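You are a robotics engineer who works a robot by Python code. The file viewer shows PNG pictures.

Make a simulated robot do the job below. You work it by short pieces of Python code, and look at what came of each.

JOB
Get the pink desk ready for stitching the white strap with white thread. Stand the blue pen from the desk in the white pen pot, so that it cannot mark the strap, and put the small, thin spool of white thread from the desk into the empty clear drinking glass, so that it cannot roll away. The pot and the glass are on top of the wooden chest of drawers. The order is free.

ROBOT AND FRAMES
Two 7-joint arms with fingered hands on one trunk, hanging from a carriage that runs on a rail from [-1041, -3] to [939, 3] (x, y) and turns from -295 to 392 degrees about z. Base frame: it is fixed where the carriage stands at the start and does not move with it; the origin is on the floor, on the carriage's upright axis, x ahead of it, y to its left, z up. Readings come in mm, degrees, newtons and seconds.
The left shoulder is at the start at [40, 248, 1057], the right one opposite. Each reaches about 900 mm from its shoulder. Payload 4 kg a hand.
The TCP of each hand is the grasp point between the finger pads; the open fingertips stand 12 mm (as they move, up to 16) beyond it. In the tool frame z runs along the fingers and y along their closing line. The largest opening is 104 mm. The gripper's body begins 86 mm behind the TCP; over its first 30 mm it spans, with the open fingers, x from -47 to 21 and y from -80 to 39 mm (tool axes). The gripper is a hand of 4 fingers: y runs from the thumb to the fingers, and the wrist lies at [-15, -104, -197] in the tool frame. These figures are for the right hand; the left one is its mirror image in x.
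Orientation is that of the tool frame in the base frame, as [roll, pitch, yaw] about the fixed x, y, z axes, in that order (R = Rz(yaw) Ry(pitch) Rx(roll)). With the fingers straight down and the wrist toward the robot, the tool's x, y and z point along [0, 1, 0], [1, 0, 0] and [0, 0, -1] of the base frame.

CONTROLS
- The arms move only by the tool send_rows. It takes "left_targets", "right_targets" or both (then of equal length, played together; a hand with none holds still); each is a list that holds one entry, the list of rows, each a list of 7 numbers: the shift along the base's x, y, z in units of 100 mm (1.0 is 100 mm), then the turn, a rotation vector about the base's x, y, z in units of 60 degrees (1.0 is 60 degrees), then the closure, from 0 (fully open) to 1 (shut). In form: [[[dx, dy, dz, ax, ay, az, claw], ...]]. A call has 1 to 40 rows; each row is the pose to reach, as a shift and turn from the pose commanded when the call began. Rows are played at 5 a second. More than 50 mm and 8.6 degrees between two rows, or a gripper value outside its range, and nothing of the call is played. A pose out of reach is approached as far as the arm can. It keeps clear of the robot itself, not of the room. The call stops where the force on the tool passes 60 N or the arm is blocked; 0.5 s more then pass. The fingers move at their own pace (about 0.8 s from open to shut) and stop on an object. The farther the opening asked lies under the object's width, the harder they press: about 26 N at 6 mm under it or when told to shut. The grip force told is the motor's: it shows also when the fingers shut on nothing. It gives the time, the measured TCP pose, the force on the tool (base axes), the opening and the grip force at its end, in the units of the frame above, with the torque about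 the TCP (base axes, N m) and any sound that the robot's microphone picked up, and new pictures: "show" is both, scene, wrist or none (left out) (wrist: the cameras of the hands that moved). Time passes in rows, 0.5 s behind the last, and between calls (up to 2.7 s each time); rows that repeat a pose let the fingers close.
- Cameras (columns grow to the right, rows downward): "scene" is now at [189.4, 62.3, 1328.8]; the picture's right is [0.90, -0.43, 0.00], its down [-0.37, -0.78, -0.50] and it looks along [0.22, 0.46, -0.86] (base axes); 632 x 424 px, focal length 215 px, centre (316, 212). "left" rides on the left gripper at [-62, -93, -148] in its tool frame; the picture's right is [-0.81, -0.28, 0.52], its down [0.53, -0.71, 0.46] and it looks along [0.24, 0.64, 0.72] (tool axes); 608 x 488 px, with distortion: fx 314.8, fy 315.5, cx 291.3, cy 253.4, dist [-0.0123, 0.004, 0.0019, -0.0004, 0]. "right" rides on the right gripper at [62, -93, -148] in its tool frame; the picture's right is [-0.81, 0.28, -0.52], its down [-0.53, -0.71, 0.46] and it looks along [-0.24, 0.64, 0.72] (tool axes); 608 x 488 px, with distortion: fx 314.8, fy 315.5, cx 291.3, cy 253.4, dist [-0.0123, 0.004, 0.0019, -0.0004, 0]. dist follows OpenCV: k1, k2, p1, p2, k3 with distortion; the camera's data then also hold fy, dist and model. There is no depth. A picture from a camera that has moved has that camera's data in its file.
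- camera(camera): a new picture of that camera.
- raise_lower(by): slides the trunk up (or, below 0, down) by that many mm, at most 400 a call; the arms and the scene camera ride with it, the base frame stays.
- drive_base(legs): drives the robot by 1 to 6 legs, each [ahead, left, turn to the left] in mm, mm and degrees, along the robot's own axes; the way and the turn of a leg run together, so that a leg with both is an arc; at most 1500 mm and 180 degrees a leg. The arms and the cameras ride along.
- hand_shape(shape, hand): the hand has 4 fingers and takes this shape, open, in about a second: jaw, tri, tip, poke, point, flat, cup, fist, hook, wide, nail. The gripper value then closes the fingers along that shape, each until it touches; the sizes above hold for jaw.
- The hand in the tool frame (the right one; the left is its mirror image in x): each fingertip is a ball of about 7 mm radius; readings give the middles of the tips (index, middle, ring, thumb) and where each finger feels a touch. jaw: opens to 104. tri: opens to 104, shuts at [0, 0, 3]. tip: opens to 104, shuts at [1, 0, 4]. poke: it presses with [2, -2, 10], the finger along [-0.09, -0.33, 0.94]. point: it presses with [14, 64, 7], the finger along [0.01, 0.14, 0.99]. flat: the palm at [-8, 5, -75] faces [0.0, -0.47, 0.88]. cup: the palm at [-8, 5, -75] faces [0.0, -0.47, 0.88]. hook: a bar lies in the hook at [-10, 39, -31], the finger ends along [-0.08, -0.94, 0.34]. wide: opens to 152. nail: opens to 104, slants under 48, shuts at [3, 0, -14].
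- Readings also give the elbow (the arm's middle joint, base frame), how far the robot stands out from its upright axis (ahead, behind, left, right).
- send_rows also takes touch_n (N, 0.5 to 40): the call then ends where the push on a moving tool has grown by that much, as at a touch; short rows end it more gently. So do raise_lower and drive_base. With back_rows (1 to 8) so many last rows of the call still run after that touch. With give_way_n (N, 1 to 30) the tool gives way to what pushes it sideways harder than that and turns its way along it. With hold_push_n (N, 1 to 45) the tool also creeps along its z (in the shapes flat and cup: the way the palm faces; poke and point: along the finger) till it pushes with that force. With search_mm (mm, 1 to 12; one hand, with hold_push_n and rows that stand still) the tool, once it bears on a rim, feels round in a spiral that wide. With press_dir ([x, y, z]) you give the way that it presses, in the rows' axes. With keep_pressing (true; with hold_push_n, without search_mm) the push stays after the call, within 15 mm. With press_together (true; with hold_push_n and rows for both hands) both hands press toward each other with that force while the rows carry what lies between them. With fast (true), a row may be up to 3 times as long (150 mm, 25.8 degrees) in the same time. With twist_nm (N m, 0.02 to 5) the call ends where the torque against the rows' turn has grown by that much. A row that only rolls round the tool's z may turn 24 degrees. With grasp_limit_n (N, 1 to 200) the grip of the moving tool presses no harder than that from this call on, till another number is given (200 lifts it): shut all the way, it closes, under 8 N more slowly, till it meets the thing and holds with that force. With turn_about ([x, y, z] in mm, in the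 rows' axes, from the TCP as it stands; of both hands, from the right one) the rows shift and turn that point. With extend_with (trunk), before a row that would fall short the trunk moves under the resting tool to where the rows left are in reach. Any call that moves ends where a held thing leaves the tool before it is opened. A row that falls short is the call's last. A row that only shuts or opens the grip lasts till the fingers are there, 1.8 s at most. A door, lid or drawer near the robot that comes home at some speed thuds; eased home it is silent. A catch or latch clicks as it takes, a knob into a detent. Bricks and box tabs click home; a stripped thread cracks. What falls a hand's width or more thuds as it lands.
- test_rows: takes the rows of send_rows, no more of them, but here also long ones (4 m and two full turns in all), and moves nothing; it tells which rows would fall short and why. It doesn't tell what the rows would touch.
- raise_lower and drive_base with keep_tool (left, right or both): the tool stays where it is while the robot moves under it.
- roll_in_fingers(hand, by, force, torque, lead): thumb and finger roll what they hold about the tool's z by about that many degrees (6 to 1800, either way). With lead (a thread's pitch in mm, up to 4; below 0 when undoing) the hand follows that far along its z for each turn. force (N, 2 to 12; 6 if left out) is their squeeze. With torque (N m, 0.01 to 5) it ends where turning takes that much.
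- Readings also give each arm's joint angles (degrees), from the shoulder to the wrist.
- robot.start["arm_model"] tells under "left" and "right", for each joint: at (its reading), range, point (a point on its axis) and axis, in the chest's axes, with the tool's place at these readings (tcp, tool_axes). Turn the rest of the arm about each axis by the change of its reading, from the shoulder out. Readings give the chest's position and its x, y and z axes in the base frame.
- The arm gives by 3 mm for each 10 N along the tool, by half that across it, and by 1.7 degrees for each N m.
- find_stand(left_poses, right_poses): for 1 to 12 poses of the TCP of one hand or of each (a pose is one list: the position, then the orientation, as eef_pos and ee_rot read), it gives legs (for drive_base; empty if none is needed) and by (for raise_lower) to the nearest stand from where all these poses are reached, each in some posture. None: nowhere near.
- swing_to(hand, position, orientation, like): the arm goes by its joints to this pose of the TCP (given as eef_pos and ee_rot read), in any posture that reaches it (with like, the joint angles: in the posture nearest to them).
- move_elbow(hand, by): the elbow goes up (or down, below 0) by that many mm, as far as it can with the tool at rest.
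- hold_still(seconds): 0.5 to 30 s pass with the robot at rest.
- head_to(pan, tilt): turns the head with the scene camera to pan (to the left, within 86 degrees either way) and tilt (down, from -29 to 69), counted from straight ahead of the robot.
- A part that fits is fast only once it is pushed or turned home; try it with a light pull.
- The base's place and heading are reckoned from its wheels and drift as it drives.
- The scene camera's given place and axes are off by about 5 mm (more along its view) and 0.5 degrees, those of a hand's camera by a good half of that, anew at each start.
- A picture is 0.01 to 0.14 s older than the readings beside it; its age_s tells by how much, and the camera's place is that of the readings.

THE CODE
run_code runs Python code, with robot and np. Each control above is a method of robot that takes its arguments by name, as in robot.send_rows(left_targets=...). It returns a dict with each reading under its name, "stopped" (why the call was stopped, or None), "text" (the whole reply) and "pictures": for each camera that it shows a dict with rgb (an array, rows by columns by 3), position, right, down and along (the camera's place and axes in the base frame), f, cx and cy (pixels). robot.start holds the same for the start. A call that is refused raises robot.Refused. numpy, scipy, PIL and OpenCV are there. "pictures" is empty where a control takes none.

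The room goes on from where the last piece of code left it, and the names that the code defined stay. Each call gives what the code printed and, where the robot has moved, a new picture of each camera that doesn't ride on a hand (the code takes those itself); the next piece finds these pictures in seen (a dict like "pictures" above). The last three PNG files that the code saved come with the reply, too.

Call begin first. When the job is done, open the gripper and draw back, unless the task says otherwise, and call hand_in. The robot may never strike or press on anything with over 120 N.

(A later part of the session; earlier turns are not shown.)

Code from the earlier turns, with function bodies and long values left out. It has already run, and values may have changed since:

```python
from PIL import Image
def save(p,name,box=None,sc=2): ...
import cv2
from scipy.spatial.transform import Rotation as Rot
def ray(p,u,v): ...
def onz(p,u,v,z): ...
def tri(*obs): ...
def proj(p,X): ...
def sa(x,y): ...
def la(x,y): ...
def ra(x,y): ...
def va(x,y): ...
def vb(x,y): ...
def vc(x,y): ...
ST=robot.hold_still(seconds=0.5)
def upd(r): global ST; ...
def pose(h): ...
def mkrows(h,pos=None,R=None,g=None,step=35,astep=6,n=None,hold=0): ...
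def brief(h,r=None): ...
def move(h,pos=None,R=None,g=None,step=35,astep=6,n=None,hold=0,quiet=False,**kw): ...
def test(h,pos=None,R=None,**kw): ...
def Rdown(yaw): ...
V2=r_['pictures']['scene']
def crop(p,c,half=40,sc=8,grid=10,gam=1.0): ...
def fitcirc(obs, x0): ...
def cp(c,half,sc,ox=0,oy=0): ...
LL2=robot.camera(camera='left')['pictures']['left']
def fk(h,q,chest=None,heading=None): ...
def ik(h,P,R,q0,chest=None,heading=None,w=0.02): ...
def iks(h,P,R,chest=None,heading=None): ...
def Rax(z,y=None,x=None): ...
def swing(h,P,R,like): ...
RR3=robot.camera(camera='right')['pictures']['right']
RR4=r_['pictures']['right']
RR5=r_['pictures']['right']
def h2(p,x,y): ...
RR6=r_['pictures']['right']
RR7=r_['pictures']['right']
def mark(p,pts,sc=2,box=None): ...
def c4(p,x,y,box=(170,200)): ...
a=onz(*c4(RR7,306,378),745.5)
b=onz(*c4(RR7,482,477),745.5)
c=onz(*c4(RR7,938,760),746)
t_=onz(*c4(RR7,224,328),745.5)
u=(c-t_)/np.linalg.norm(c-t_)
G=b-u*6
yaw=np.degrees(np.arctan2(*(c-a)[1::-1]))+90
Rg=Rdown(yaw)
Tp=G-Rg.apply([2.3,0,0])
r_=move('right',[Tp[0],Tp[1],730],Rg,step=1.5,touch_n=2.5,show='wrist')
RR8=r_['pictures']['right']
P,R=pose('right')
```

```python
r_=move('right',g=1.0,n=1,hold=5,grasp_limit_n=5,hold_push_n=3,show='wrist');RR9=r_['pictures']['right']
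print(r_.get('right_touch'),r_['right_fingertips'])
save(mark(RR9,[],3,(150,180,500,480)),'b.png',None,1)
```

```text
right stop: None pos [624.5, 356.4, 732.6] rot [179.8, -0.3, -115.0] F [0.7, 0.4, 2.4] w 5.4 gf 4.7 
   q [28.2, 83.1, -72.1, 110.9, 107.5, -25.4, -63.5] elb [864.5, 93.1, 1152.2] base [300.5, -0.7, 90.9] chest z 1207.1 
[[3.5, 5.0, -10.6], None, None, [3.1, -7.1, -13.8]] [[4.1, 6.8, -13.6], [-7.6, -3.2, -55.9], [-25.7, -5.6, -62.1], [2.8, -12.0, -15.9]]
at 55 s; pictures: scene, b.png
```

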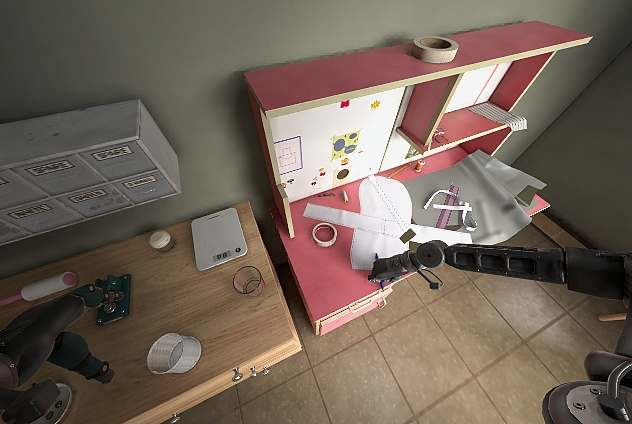

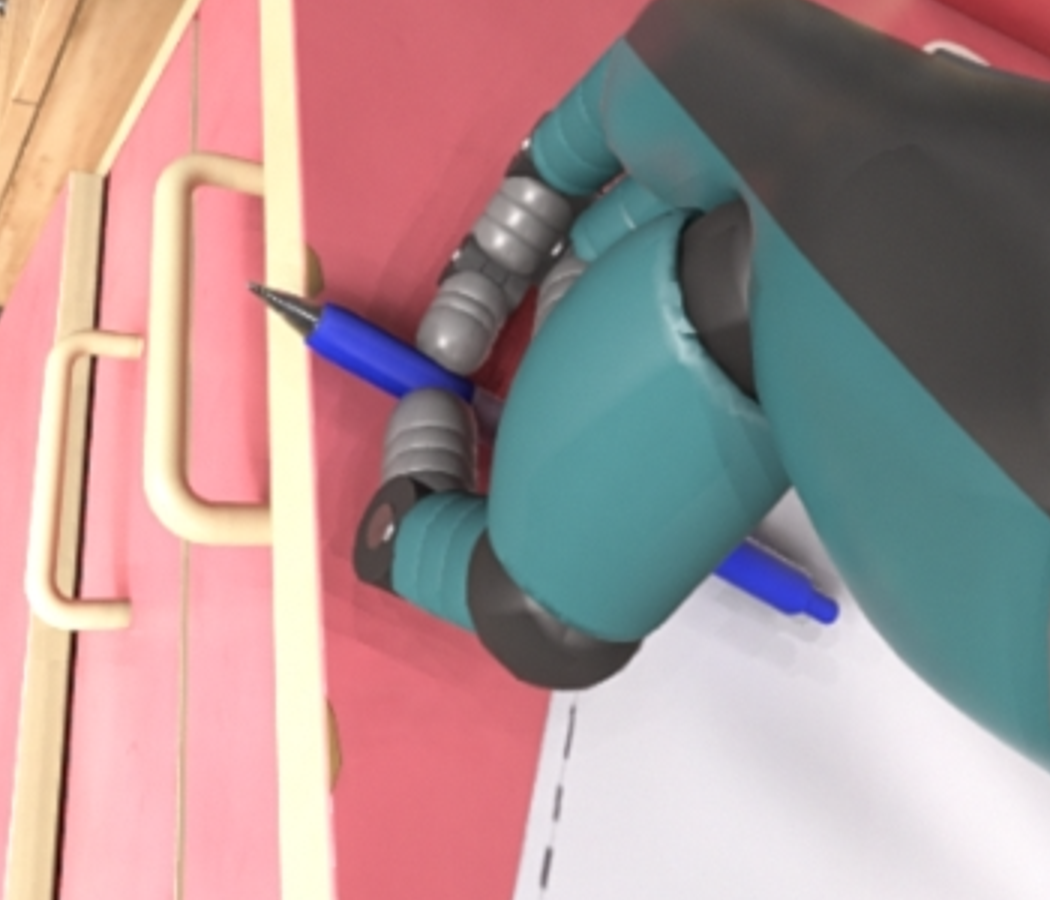

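```python
P,R=pose('right')
r_=move('right',P+[0,0,16],step=4,hold=2,show='wrist');RR10=r_['pictures']['right']
print(r_.get('right_touch'),r_['right_fingertips'])
save(mark(RR10,[],3,(150,180,500,480)),'b.png',None,1)
```

```text
right stop: None pos [623.7, 356.0, 747.4] rot [179.8, -0.3, -115.0] F [0.7, 0.2, -0.2] w 4.7 gf 5.0 
   q [28.9, 84.9, -71.4, 113.0, 107.2, -26.4, -61.9] elb [866.0, 86.9, 1160.6] base [300.4, -0.7, 90.9] chest z 1207.1 
[[2.6, 2.4, -13.5], None, None, [2.7, -6.9, -13.3]] [[4.1, 6.8, -13.6], [-7.2, -3.3, -57.0], [-25.3, -5.0, -64.2], [2.8, -12.0, -15.9]]
at 56 s; pictures: scene, b.png
```

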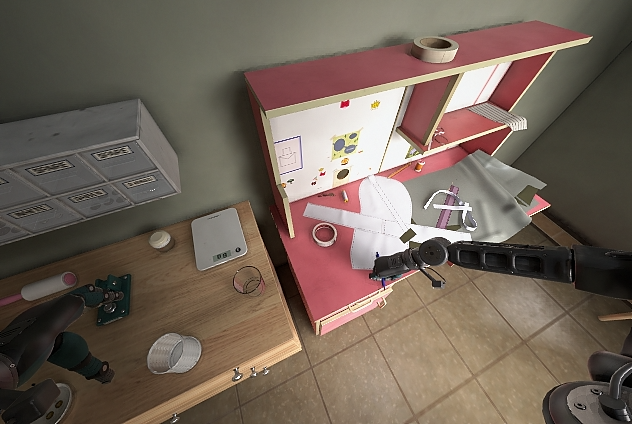

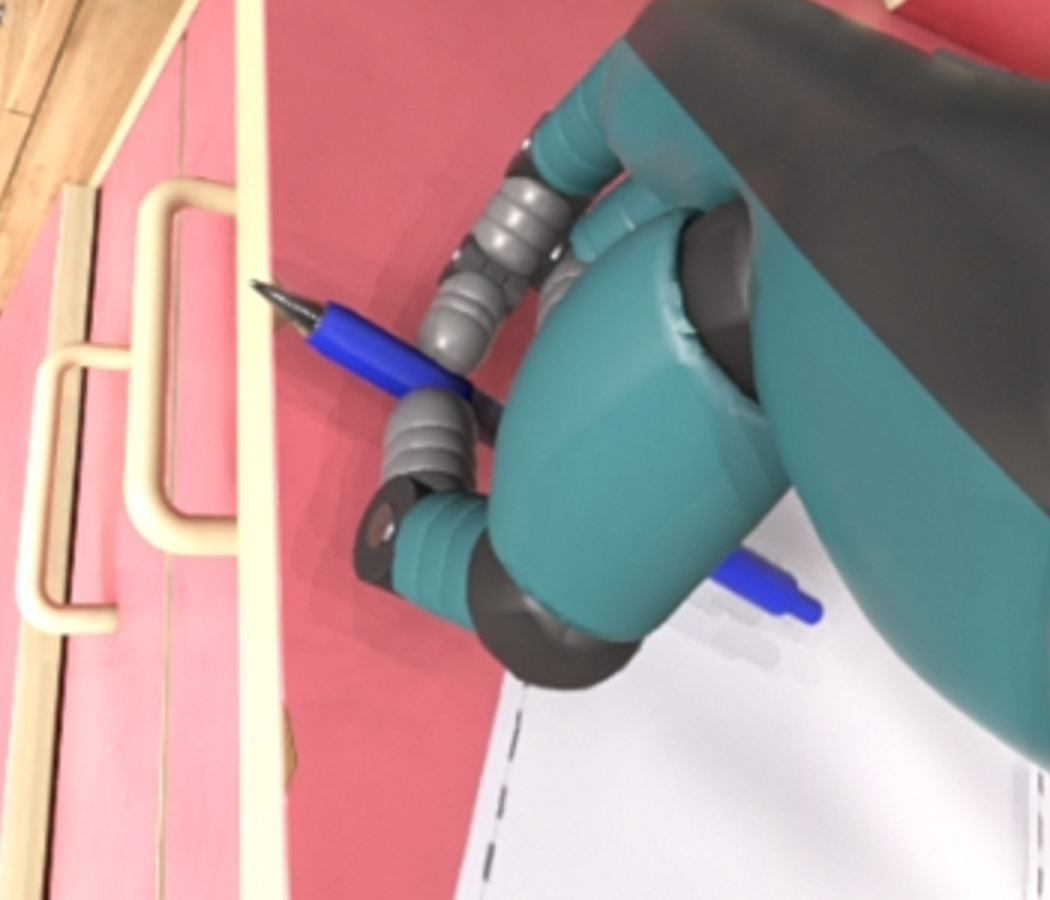

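```python
P,R=pose('right')
r_=move('right',P+[0,0,30],step=6,hold=2,show='wrist');RR11=r_['pictures']['right']
print(r_.get('right_touch'),r_['right_fingertips'])
upd(robot.hold_still(seconds=2))
RR12=robot.camera(camera='right')['pictures']['right']
save(np.hstack([mark(RR11,[],2,(150,180,500,480)),mark(RR12,[],2,(150,180,500,480))]),'b.png',None,1)
```

```text
right stop: None pos [623.5, 355.9, 777.6] rot [179.8, -0.3, -115.0] F [-0.1, 0.5, -0.2] w 4.7 gf 5.1 
   q [30.1, 88.5, -69.7, 117.1, 107.0, -28.1, -59.1] elb [868.4, 76.8, 1183.3] base [300.4, -0.6, 90.9] chest z 1207.1 
[[3.1, 1.5, -12.9], None, None, [3.4, -7.1, -13.8]] [[4.1, 6.8, -13.6], [-7.2, -3.3, -57.0], [-25.3, -5.0, -64.2], [2.8, -12.0, -15.9]]
at 60 s; pictures: scene, b.png
```

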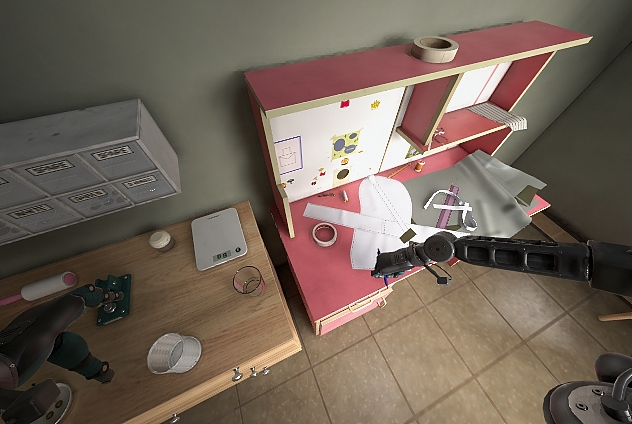

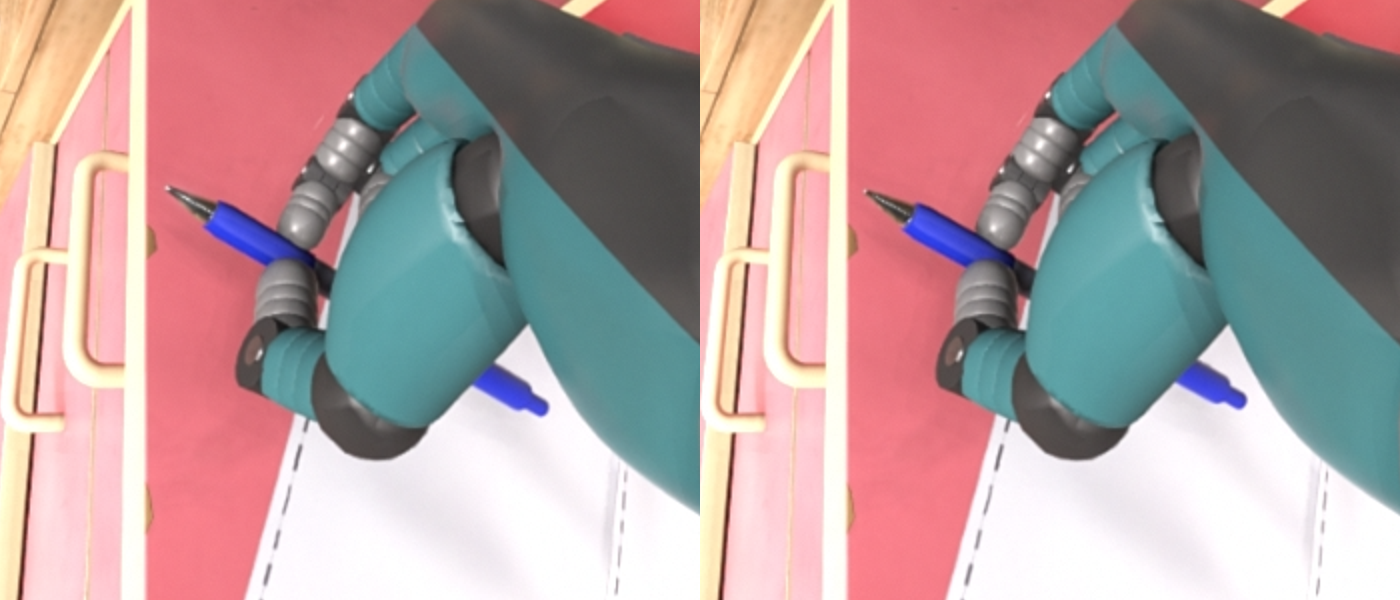

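```python
def Rpot(az,pitch):
    a=np.radians(az);p_=np.radians(pitch)
    return Rax([np.cos(a)*np.cos(p_),np.sin(a)*np.cos(p_),-np.sin(p_)],x=[0,0,1])
Rp=Rpot(155,28)
move('right',[600,390,850],step=12)
q=np.array(ST['right_joint angles']);P0,R0_=pose('right');P1=np.array([500,420,930.])
rv=(Rp*R0_.inv()).as_rotvec();print(np.degrees(np.linalg.norm(rv)))
for s_ in np.linspace(0,1,7):
    Rs=Rot.from_rotvec(rv*s_)*R0_;Ps=P0+(P1-P0)*s_
    q,e=ik('right',Ps,Rs,q);_,_,pts=fk('right',q);print(q,round(e,1),'elb',pts[3],'wr',pts[5],'penend',Ps+Rs.apply([-99,-2,-6]))
test('right',P1,Rp,astep=4)
iks('right',[10,392,900],Rp,[0,0,1207])
```

```text
right stop: None pos [600.3, 391.1, 850.1] rot [179.9, -0.3, -115.0] F [0.5, 0.6, -0.2] w 4.7 gf 5.0 
   q [36.1, 88.4, -62.9, 121.2, 102.6, -37.9, -46.3] elb [869.4, 83.2, 1185.3] base [300.5, -0.7, 90.9] chest z 1207.1 
105.19952432757616
[ 36.2  88.  -62.8 120.9 102.3 -38.3 -46.1] 0.0 elb [ 870.4   83.4 1184.2] wr [ 701.9  361.4 1047.1] penend [644.  480.  855.6]
[ 35.3  90.  -63.8 121.2 112.9 -29.7 -40.8] 0.0 elb [ 871.7   76.2 1192.5] wr [ 711.6  352.  1041.4] penend [646.3 472.1 853.3]
[ 34.3  92.  -65.8 122.9 124.3 -19.8 -37. ] 0.0 elb [ 872.6   69.2 1200.2] wr [ 713.3  335.9 1032.8] penend [641.9 459.4 849.1]
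[ 35.9  93.4 -70.8 125.8 141.1  -8.9 -39.6] 0.0 elb [ 873.    63.3 1204.9] wr [ 705.3  315.1 1023.3] penend [629.8 443.5 844.7]
[ 42.4  93.7 -80.8 129.9 101.9   4.   12.8] 0.2 elb [ 873.3   59.2 1203.5] wr [ 686.6  291.8 1015. ] penend [609.4 426.4 841.6]
[ 38.9  92.7 -80.6 134.5 132.6  17.2  -4.8] 0.0 elb [ 873.    62.6 1198.6] wr [ 658.1  268.9 1009.6] penend [581.1 410.  841.4]
[ 37.7  89.5 -81.9 139.3 142.8  32.2  -2.2] 0.0 elb [ 871.5   72.9 1183.5] wr [ 620.1  248.9 1009.4] penend [546.1 396.3 845.4]
every row is in reach
right fingertips at the last pose, as now bent (base frame): [[512.0, 422.0, 940.0], [548.0, 394.0, 949.0], [559.0, 386.0, 938.0], [505.0, 404.0, 939.0]]
   [-31.5   3.7 -24.  136.   -4.1 -37.5  66.4] 0.0 elb [ 258.3 -101.5  915.5] wr [130.1 220.9 979.4]
   [ -41.4  -22.9  -16.7  136.  -164.    40.5 -156.1] 0.1 elb [ 115.8 -131.4  965.9] wr [130.1 220.8 979.3]
   [ -6.7  37.4 -46.6 136.  -26.  -48.5 121.3] 0.0 elb [427.3  36.  935.1] wr [130.1 220.8 979.3]
   [-41.4 -23.  -16.6 136.   16.  -40.5  23.8] 0.0 elb [ 115.4 -131.4  966. ] wr [130.1 220.9 979.4]
at 62 s; pictures: scene
```

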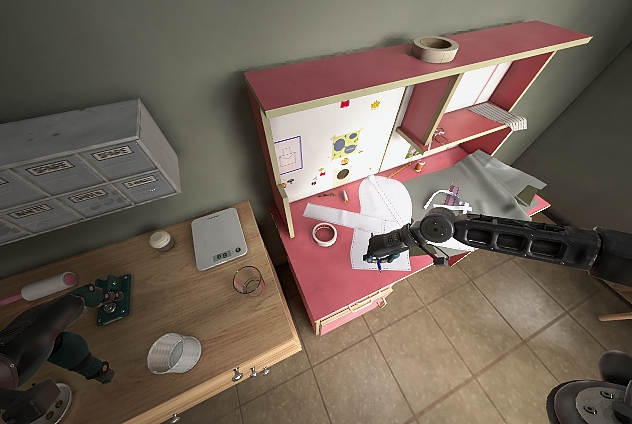

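```python
upd(robot.move_elbow(hand='right',by=-190));brief('right')
q=np.array(ST['right_joint angles']);P0,R0_=pose('right');P1=np.array([500,430,930.])
rv=(Rp*R0_.inv()).as_rotvec()
for s_ in np.linspace(0,1,7):
    Rs=Rot.from_rotvec(rv*s_)*R0_;Ps=P0+(P1-P0)*s_
    q,e=ik('right',Ps,Rs,q);_,_,pts=fk('right',q);print(q,round(e,1),'elb',pts[3],'wr',pts[5])
t=test('right',P1,Rp,astep=4)
if 'every row is in reach' in t['text']:
    r_=move('right',P1,Rp,astep=4,hold=2,show='wrist');RR13=r_['pictures']['right'];save(RR13,'b.png',None,2)
    print(r_.get('right_touch'))
```

```text
right stop: None pos [599.8, 390.3, 849.7] rot [179.8, -0.3, -115.0] F [-0.5, 0.3, -0.5] w 4.6 gf 5.0 
   q [-15.5, 51.3, 7.4, 121.2, 78.7, -73.0, -45.7] elb [801.3, 24.2, 1007.0] base [300.5, -0.7, 90.9] chest z 1206.8 
[-15.2  51.3   7.  121.1  78.6 -73.  -45.7] 0.0 elb [ 804.    25.2 1005.9] wr [ 701.8  360.4 1046.5]
[-17.   46.2  11.  121.1  80.8 -70.1 -34.5] 0.0 elb [786.8  12.3 987.3] wr [ 711.4  352.8 1040.9]
[-19.4  40.5  14.3 122.5  80.7 -66.1 -22.3] 0.0 elb [765.2  -4.6 968.7] wr [ 713.1  338.5 1032.4]
[-21.9  34.   16.5 125.2  77.7 -61.5  -9. ] 0.0 elb [737.5 -24.3 950.6] wr [ 705.1  319.5 1022.9]
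[-24.2  26.1  17.4 129.   71.2 -57.1   5.7] 0.0 elb [700.2 -44.7 932.6] wr [ 686.7  298.2 1014.6]
[-25.8  15.9  16.7 133.4  60.5 -54.4  21.1] 0.0 elb [646.8 -62.7 915.1] wr [ 658.   277.1 1009.5]
[-26.7   2.7  14.4 138.   46.6 -54.   35.3] 0.0 elb [572.8 -74.6 904.3] wr [ 620.1  258.9 1009.4]
every row is in reach
right fingertips at the last pose, as now bent (base frame): [[513.0, 433.0, 940.0], [548.0, 405.0, 950.0], [560.0, 397.0, 938.0], [506.0, 415.0, 940.0]]
right stop: None pos [499.4, 431.4, 930.5] rot [-178.9, -61.9, 153.8] F [-0.7, 0.4, 0.0] w 4.6 gf 5.5 
   q [-28.9, 11.1, 12.1, 138.2, 45.5, -48.1, 43.2] elb [615.5, -81.7, 916.5] base [300.5, -0.7, 90.9] chest z 1206.7 
[[2.8, 2.1, -11.9], None, None, [3.2, -6.9, -13.2]]
at 71 s; pictures: scene, b.png
```

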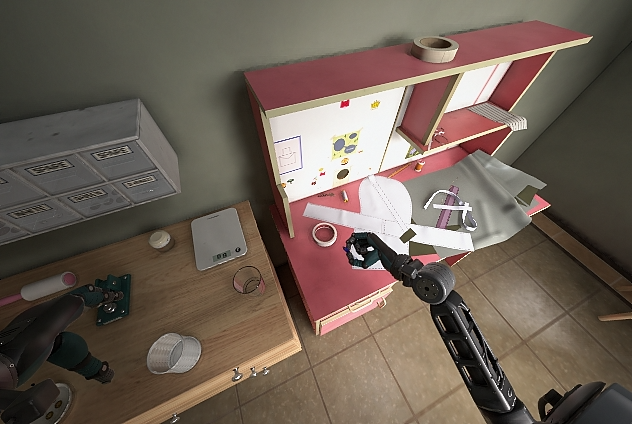

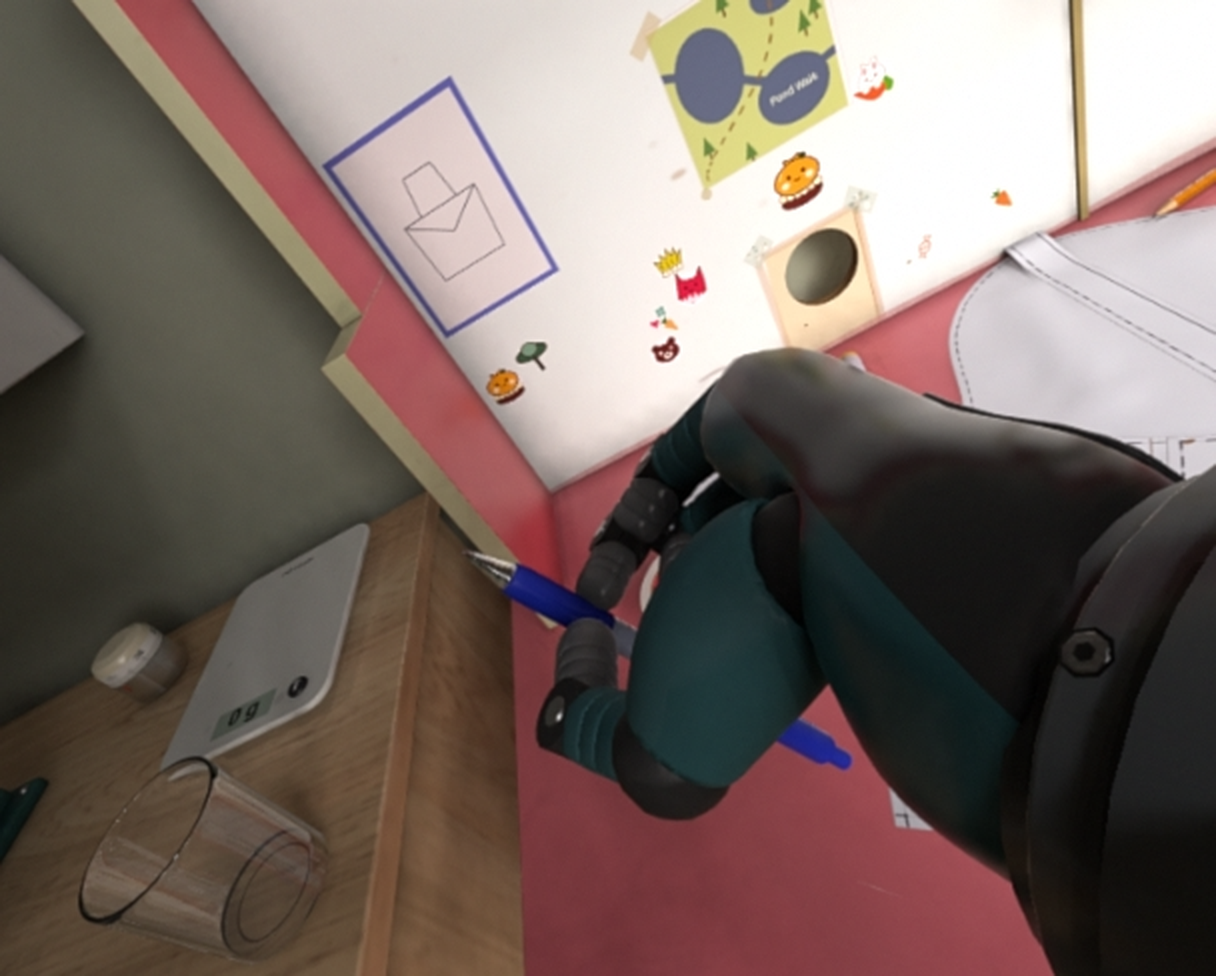

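```python
upd(robot.raise_lower(by=100));brief('right')
r_=upd(robot.drive_base(legs=[[0,430,0]]));brief('right');brief('left');print(r_.get('right_touch'))
r_=upd(robot.head_to(pan=-10,tilt=62));V4=r_['pictures']['scene']
RR14=robot.camera(camera='right')['pictures']['right'];LL3=robot.camera(camera='left')['pictures']['left']
save(RR14,'b.png',None,2);save(V4,'a.png',(200,100,500,350),4);save(LL3,'c.png',None,1.5)
```

```text
right stop: None pos [500.5, 430.0, 1029.7] rot [-178.9, -61.9, 153.8] F [-0.6, 1.1, 0.3] w 4.6 gf 5.5 
   q [-28.9, 11.0, 12.1, 138.1, 45.6, -48.2, 42.9] elb [617.1, -80.2, 1015.1] base [300.5, -0.7, 90.9] chest z 1308.4 
right stop: None pos [68.4, 428.4, 1030.8] rot [-179.3, -62.1, 154.5] F [0.8, -1.4, -0.6] w 4.4 gf 4.6 
   q [-28.9, 11.0, 12.1, 138.1, 45.6, -48.2, 42.9] elb [191.7, -76.2, 1015.9] base [-127.7, 1.0, 91.3] chest z 1307.6 
left stop: None pos [-385.5, 392.3, 1199.7] rot [180.0, 0.0, -178.7] F [0.0, 0.4, 0.2] w 103.7 gf 0.1 
   q [37.6, 56.0, -13.5, 143.9, 59.4, -110.1, 52.6] elb [-647.8, 163.1, 1177.0] base [-127.7, 1.0, 91.3] chest z 1307.6 
[[2.3, 1.8, -12.3], None, None, [2.2, -6.6, -13.2]]
at 77 s; pictures: scene, b.png, a.png, c.png
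```

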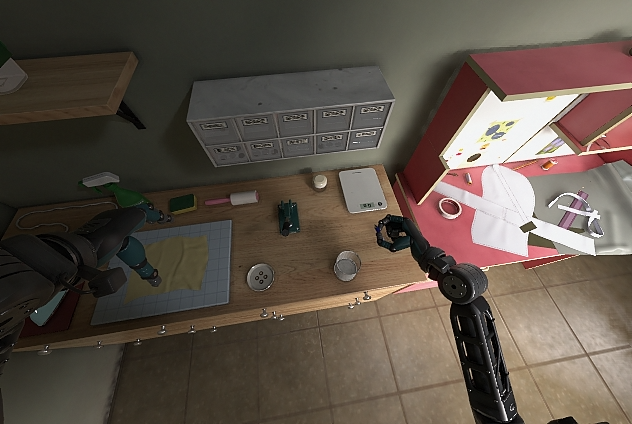

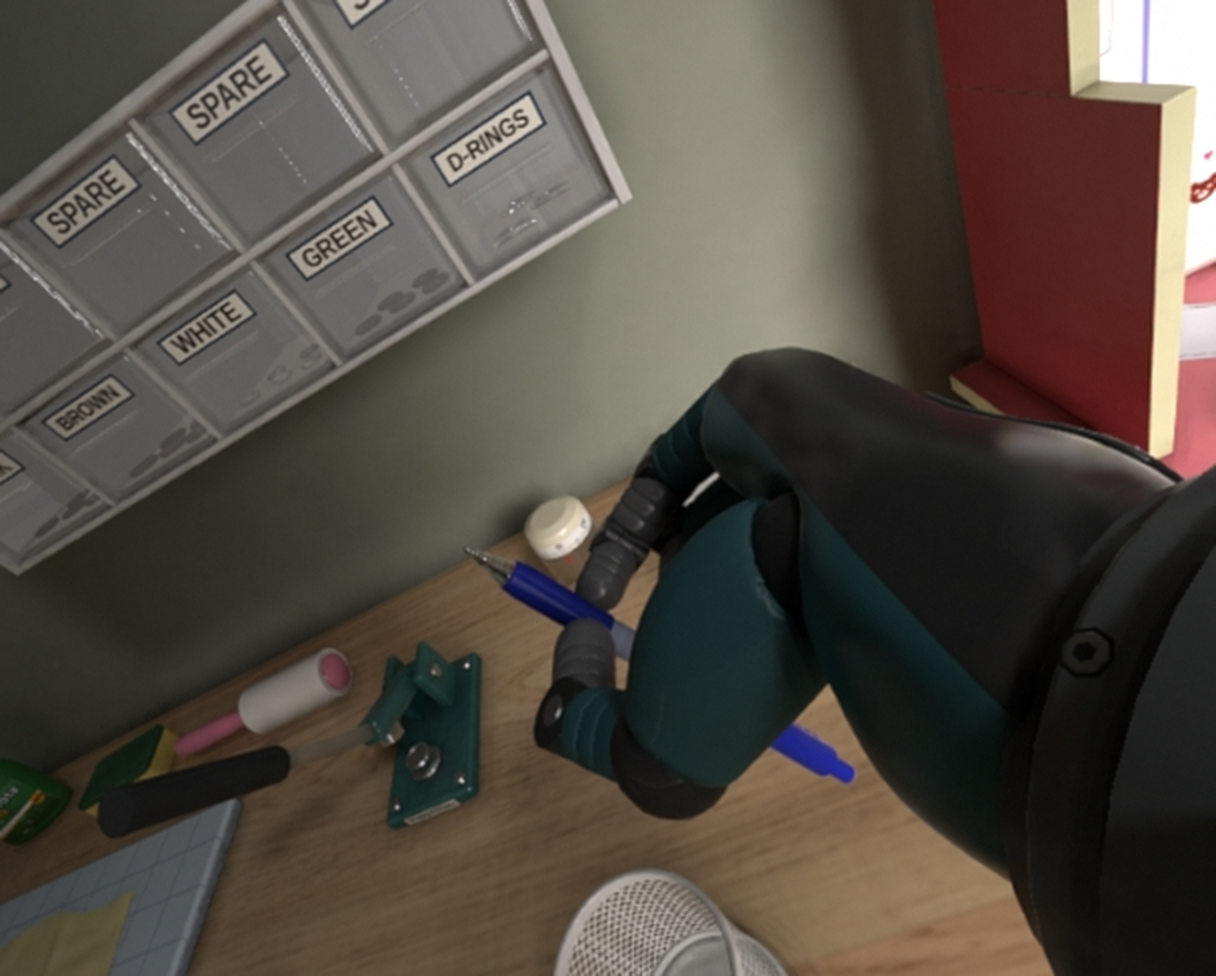

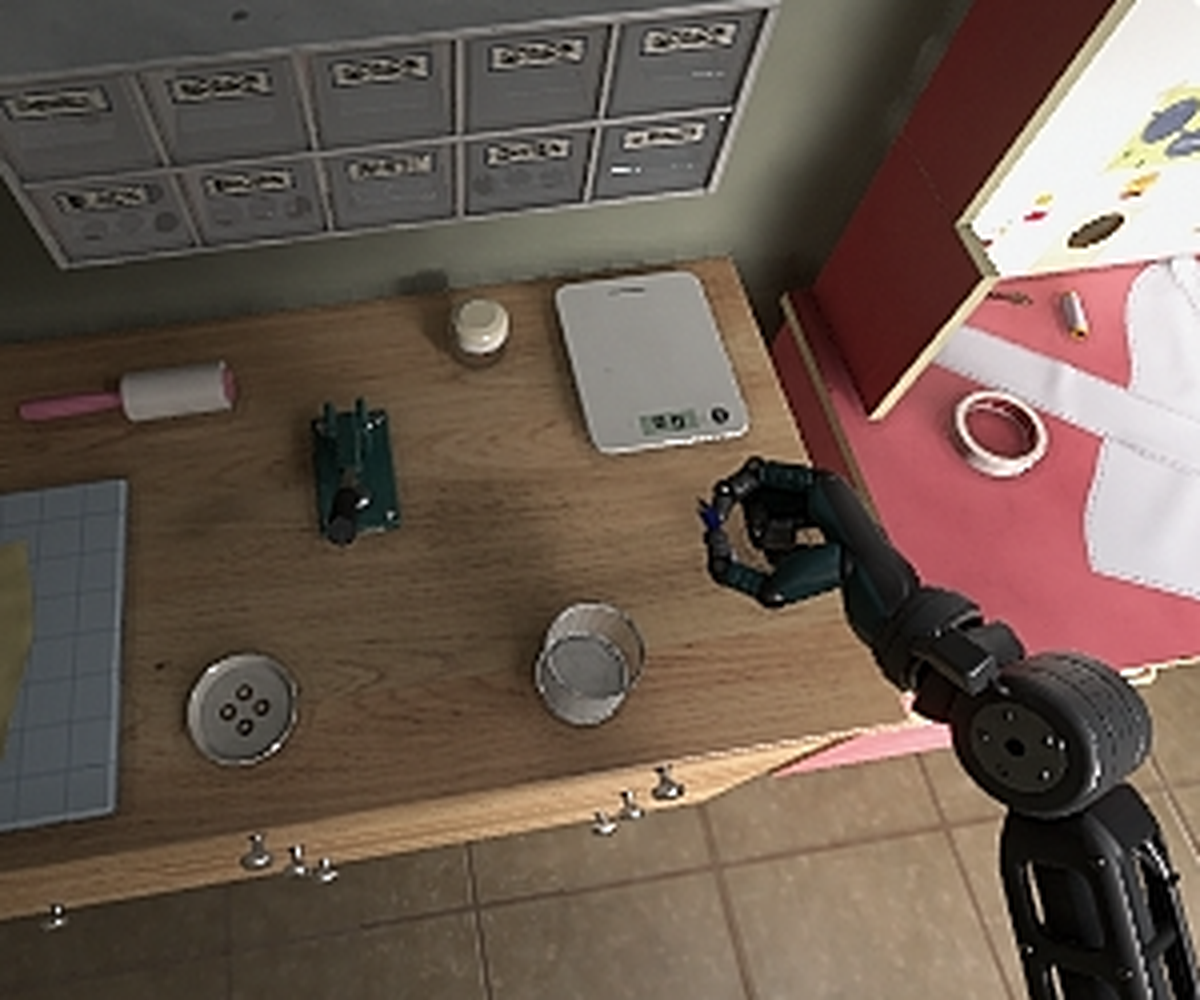

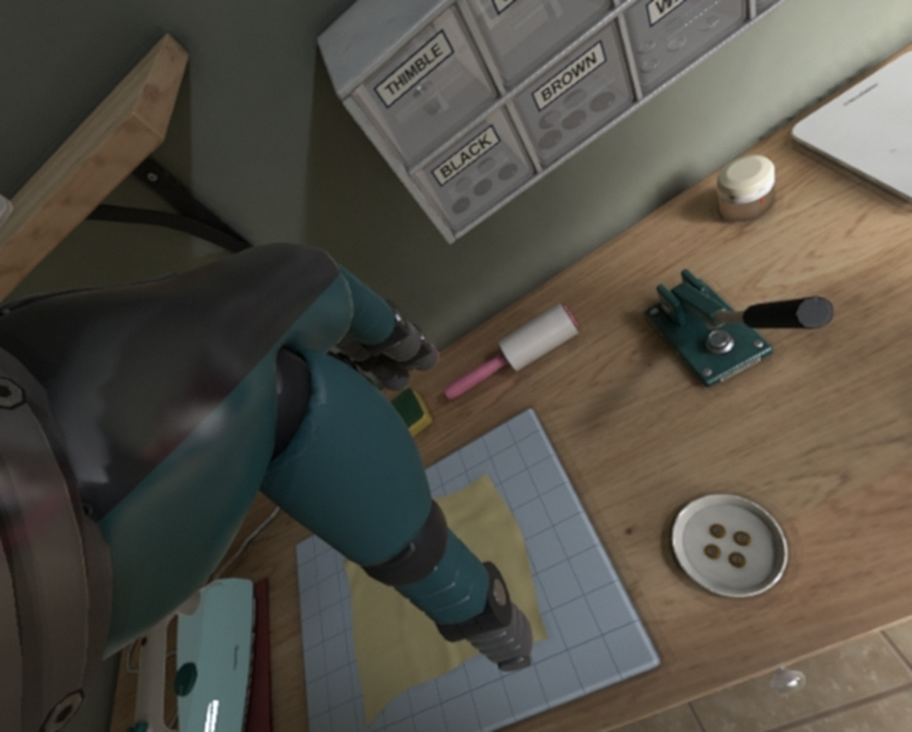

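```python
def onsphere(p,u,v,C,r):
    o,d=ray(p,u,v);b=d@(o-C);c=(o-C)@(o-C)-r*r;D=b*b-c
    return [o+d*(-b+s*np.sqrt(max(D,0))) for s in(1,-1)]
P,R=pose('right');pinch=np.array([3,-2.5,-12.7]);Cp=P+R.apply(pinch)
ends=[R.inv().apply(X-P) for X in onsphere(*h2(RR14,853,776),Cp,101)];print(ends)
print('tip',[R.inv().apply(X-P) for X in onsphere(*h2(RR14,464,549),Cp,39)])
pv=[(200+(x+.5)/4-.5,100+(y+.5)/4-.5) for x,y in[(592,603),(643,650),(596,699),(545,650)]]
pr=[h2(RR14,x,y)[1:] for x,y in[(650,873),(590,905),(563,960),(700,895),(730,945)]]
print('pot rim',fitcirc([(V4,pv),(RR14,pr)],[10,390,875,40]))
pl=[(x/1.5,y/1.5) for x,y in[(558,536),(512,580),(560,655),(613,605),(595,550)]]
print('pot rim',fitcirc([(V4,pv),(RR14,pr),(LL2,pl),(V2,cp((322,297),30,8)([(240,90),(126,210),(240,332),(357,210)]))],[10,390,875,40]))
E=ends[0]
Rp=Rpot(155,28)
Tp=np.array([12,392,910.])-Rp.apply(E);print(Tp,Tp+Rp.apply(pinch))
t=test('right',Tp,Rp)
r_=move('right',Tp,Rp,step=15,hold=2,show='both');RR15=r_['pictures']['right'];V5=r_['pictures']['scene']
save(RR15,'b.png',None,2);save(V5,'a.png',(280,190,450,330),6)
```

```text
[array([-98. ,  -4.5, -13.5]), array([ -0.5, -59.2, -96.2])]
tip [array([39.6,  1.5,  0.2]), array([ 41.7,  -7.5, -13.8])]
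pot rim (array([  9.1, 390.8, 877.7,  39.2]), np.float64(0.7384413137287679))
pot rim (array([ 10. , 391.5, 876.7,  39.5]), np.float64(1.2509464951818536))
[-38.6 420.6 990.2] [-30.7 414.2 998.8]
every row is in reach
right fingertips at the last pose, as now bent (base frame): [[-26.0, 422.0, 1000.0], [10.0, 394.0, 1010.0], [22.0, 386.0, 998.0], [-33.0, 403.0, 1000.0]]
right stop: None pos [-39.3, 417.9, 990.8] rot [-179.2, -61.9, 154.4] F [-0.4, -0.4, 0.5] w 4.4 gf 4.5 
   q [-29.9, 11.9, -10.1, 135.4, 16.8, -36.7, 60.4] elb [183.6, -86.5, 1017.0] base [-128.1, 0.9, 91.3] chest z 1307.7
at 79 s; pictures: scene, b.png, a.png
```

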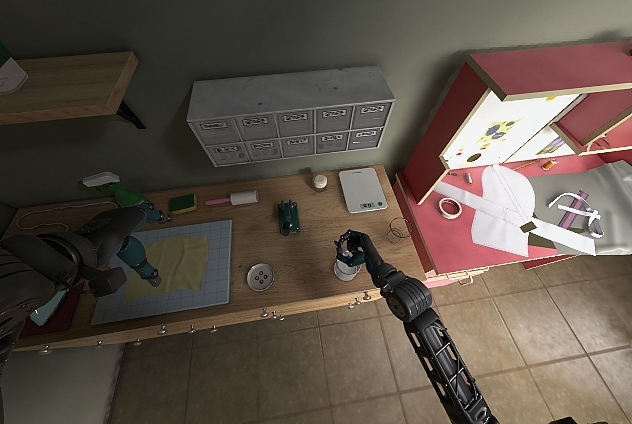

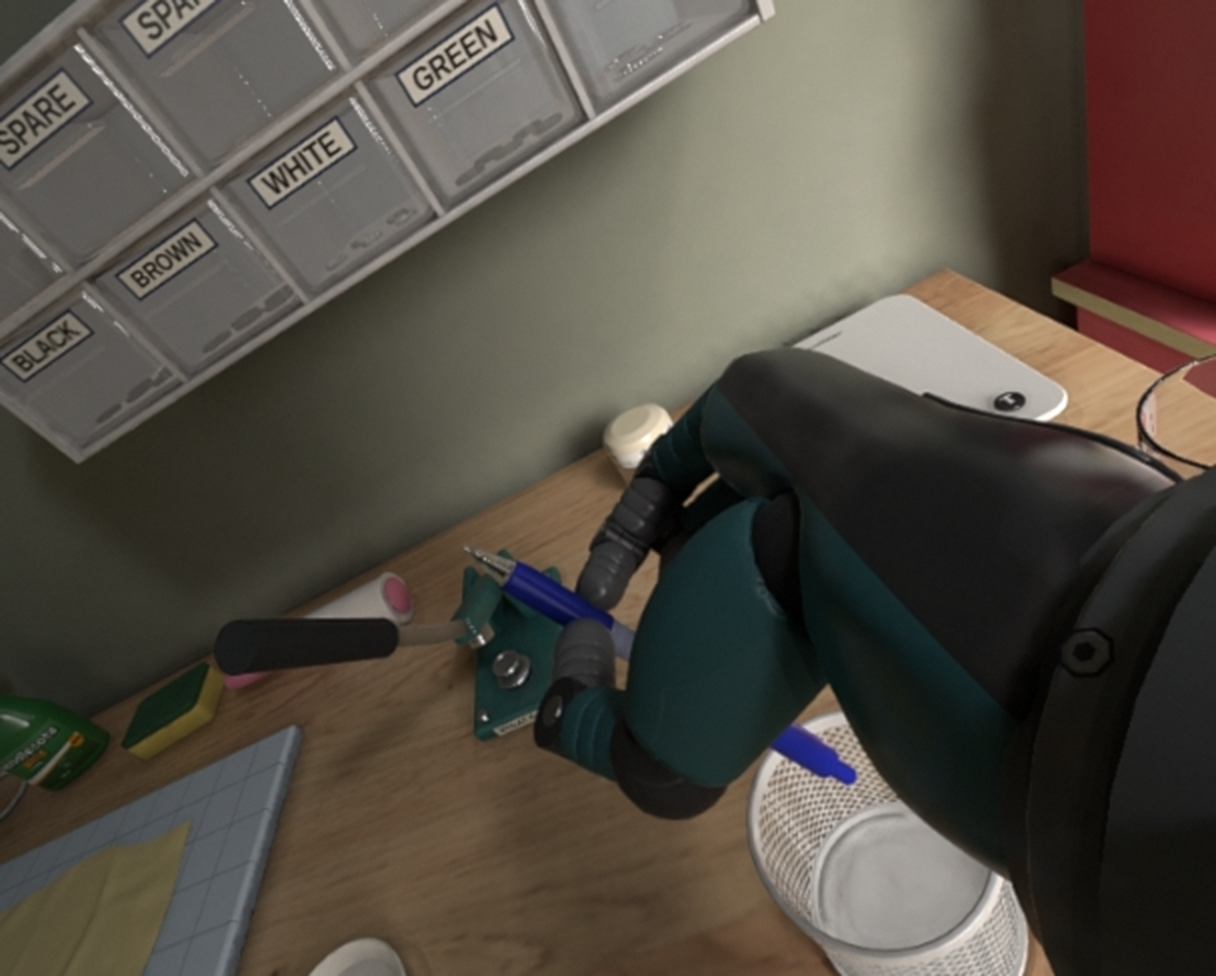

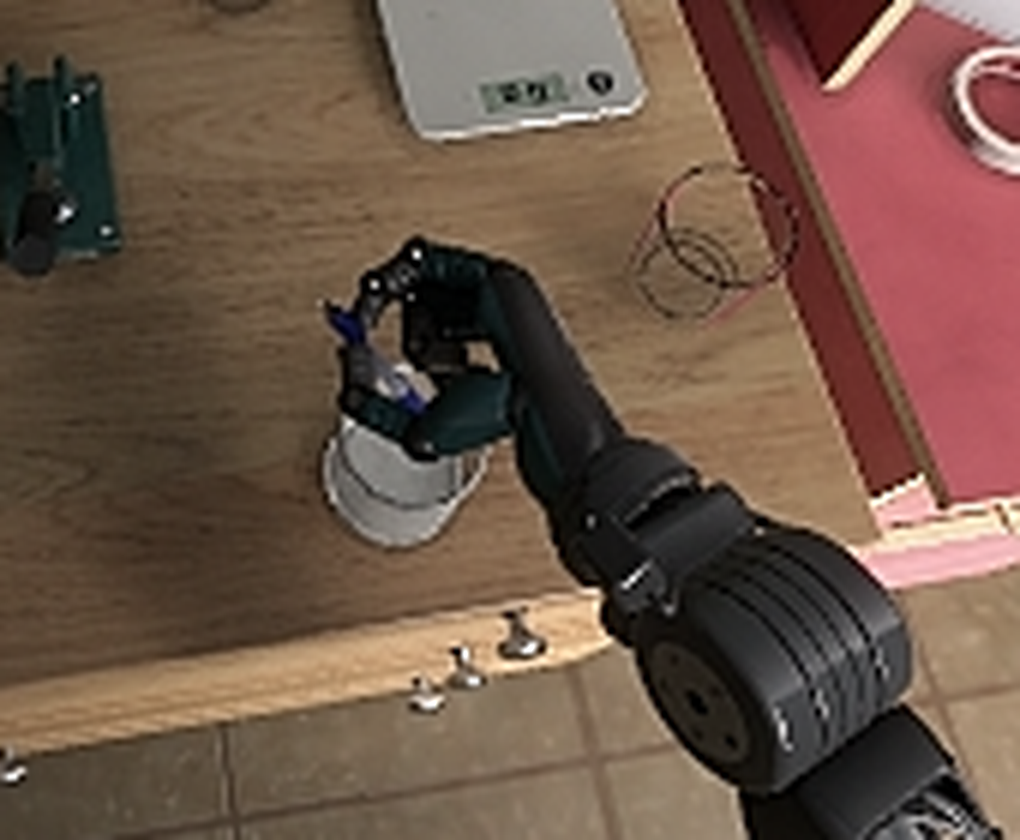

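```python
pr2=[h2(RR15,x,y)[1:] for x,y in[(753,820),(800,918),(890,955),(965,935),(995,890),(830,720),(770,765)]]
print('pot rim',fitcirc([(V4,pv),(RR14,pr),(RR15,pr2)],[10,390,875,40]))
move('right',np.array([16,389,868.])-Rp.apply(E),Rp,step=5,touch_n=2)
r_=move('right',np.array([28,383,822.])-Rp.apply(E),Rp,step=4,hold=1,touch_n=2,show='both');RR16=r_['pictures']['right'];V6=r_['pictures']['scene']
print(r_.get('right_touch'))
P,R=pose('right');print('end',P+R.apply(E),'pinch',P+R.apply(pinch),'ring tip',P+R.apply(ST['right_fingertips'][2]))
LL4=robot.camera(camera='left')['pictures']['left']
save(RR16,'b.png',None,2);save(V6,'a.png',(280,190,450,330),6)
```

```text
pot rim (array([  8.8, 390.7, 876.9,  39.2]), np.float64(0.7340724263532836))
right stop: None pos [-33.3, 420.8, 948.1] rot [179.7, -62.1, 155.4] F [0.1, 0.0, -0.1] w 4.4 gf 4.8 
   q [-30.4, 13.9, -10.5, 128.7, 19.0, -28.6, 58.7] elb [192.9, -89.5, 1021.1] base [-128.2, 0.9, 91.3] chest z 1307.7 
right stop: None pos [-24.5, 409.7, 900.9] rot [179.4, -61.9, 155.4] F [0.2, 0.4, 0.8] w 4.4 gf 4.7 
   q [-32.1, 16.5, -11.2, 122.3, 21.4, -19.9, 57.2] elb [207.3, -90.9, 1024.9] base [-128.2, 0.9, 91.3] chest z 1307.7 
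[[3.2, 2.7, -11.9], None, None, [2.9, -6.6, -11.8]]
end [ 26.3 381.3 820.8] pinch [-16.7 403.2 909.5] ring tip [ 35.4 376.  908.8]
at 84 s; pictures: scene, b.png, a.png
```

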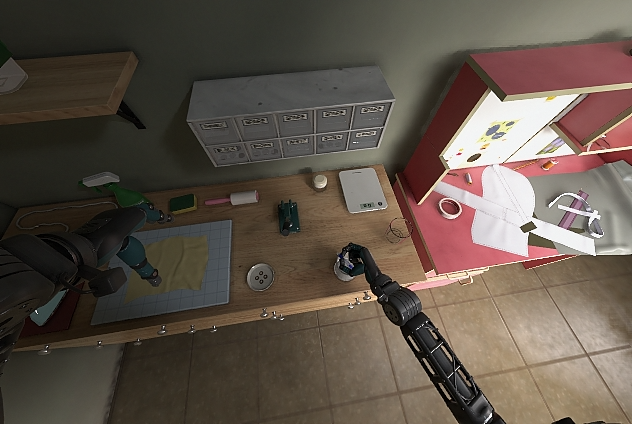

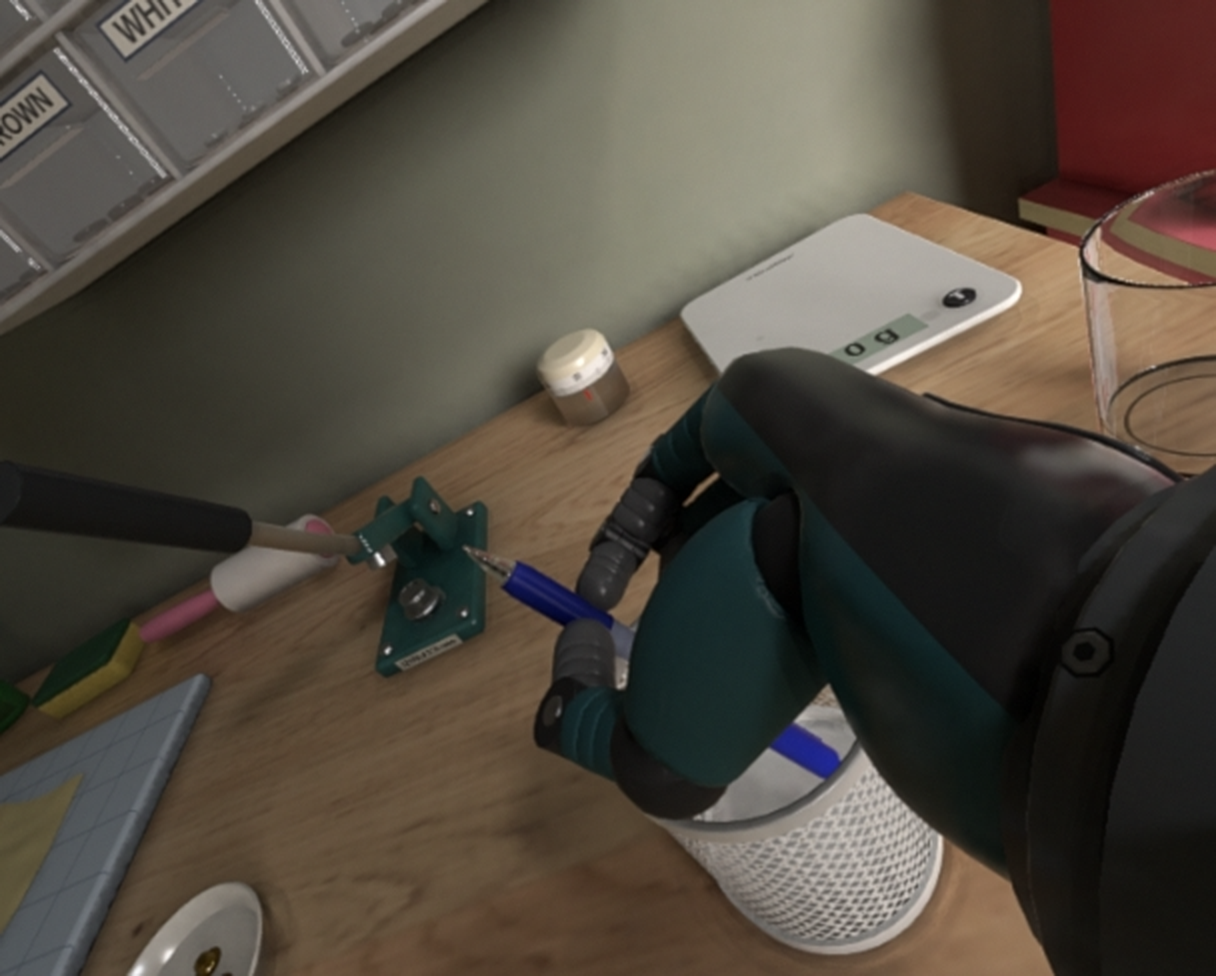

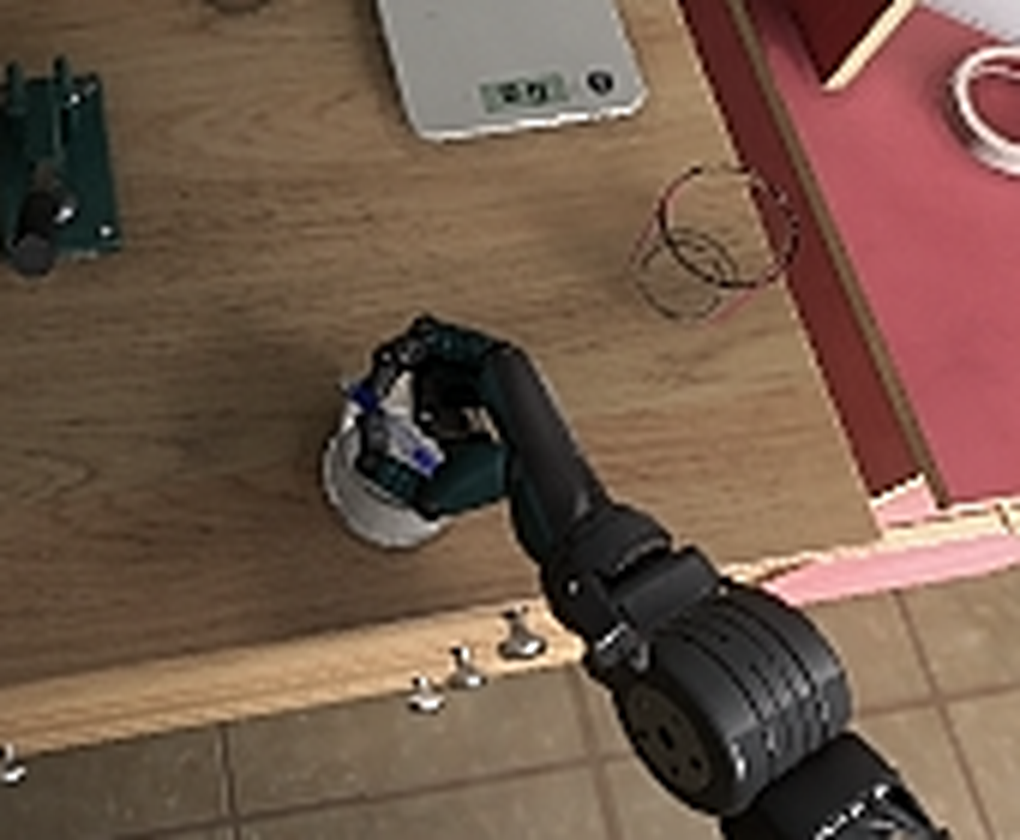

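```python
P,R=pose('right')
move('right',P+[1,0,-5],step=1.5,touch_n=1.5)
r_=move('right',g=0.75,n=1,hold=4,show='wrist');RR17=r_['pictures']['right'];print(r_['text'][-400:]);print(r_.get('right_touch'))
save(RR17,'b.png',None,2)
```

```text
right stop: None pos [-20.8, 410.5, 894.9] rot [179.6, -61.9, 155.2] F [0.1, -0.1, 0.1] w 4.4 gf 4.9 
   q [-32.0, 17.1, -11.2, 121.4, 21.9, -18.9, 57.2] elb [212.7, -92.4, 1031.5] base [-128.2, 0.9, 91.3] chest z 1307.7 
right stop: None pos [-21.0, 410.6, 895.1] rot [179.6, -61.9, 155.2] F [-0.2, 0.3, 0.5] w 27.2 gf 0.0 
   q [-31.9, 17.0, -11.3, 121.4, 21.9, -19.0, 57.2] elb [210.3, -89.7, 1026.4] base [-128.2, 0.9, 91.3] chest z 1307.7 
21.4, 21.9, -19.0, 57.2]
right_elbow: [210.3, -89.7, 1026.4]
right joints allow a turn about the tool's z of: [40.0, -300.0]
trunk travel left (down, up): [-430.0, 333.0]
robot x, y, heading: [-128.2, 0.9, 91.3]
stands out: [474.0, 172.0, 594.0, 404.0]
chest position: [-129.6, -1.3, 1307.7]
chest axes: [[-0.0229, 0.9997, 0.0], [-0.9997, -0.0229, 0.0], [0.0, 0.0, 1.0]]
head pan, tilt: [-10.1, 62.1]
None
at 87 s; pictures: scene, b.png
```

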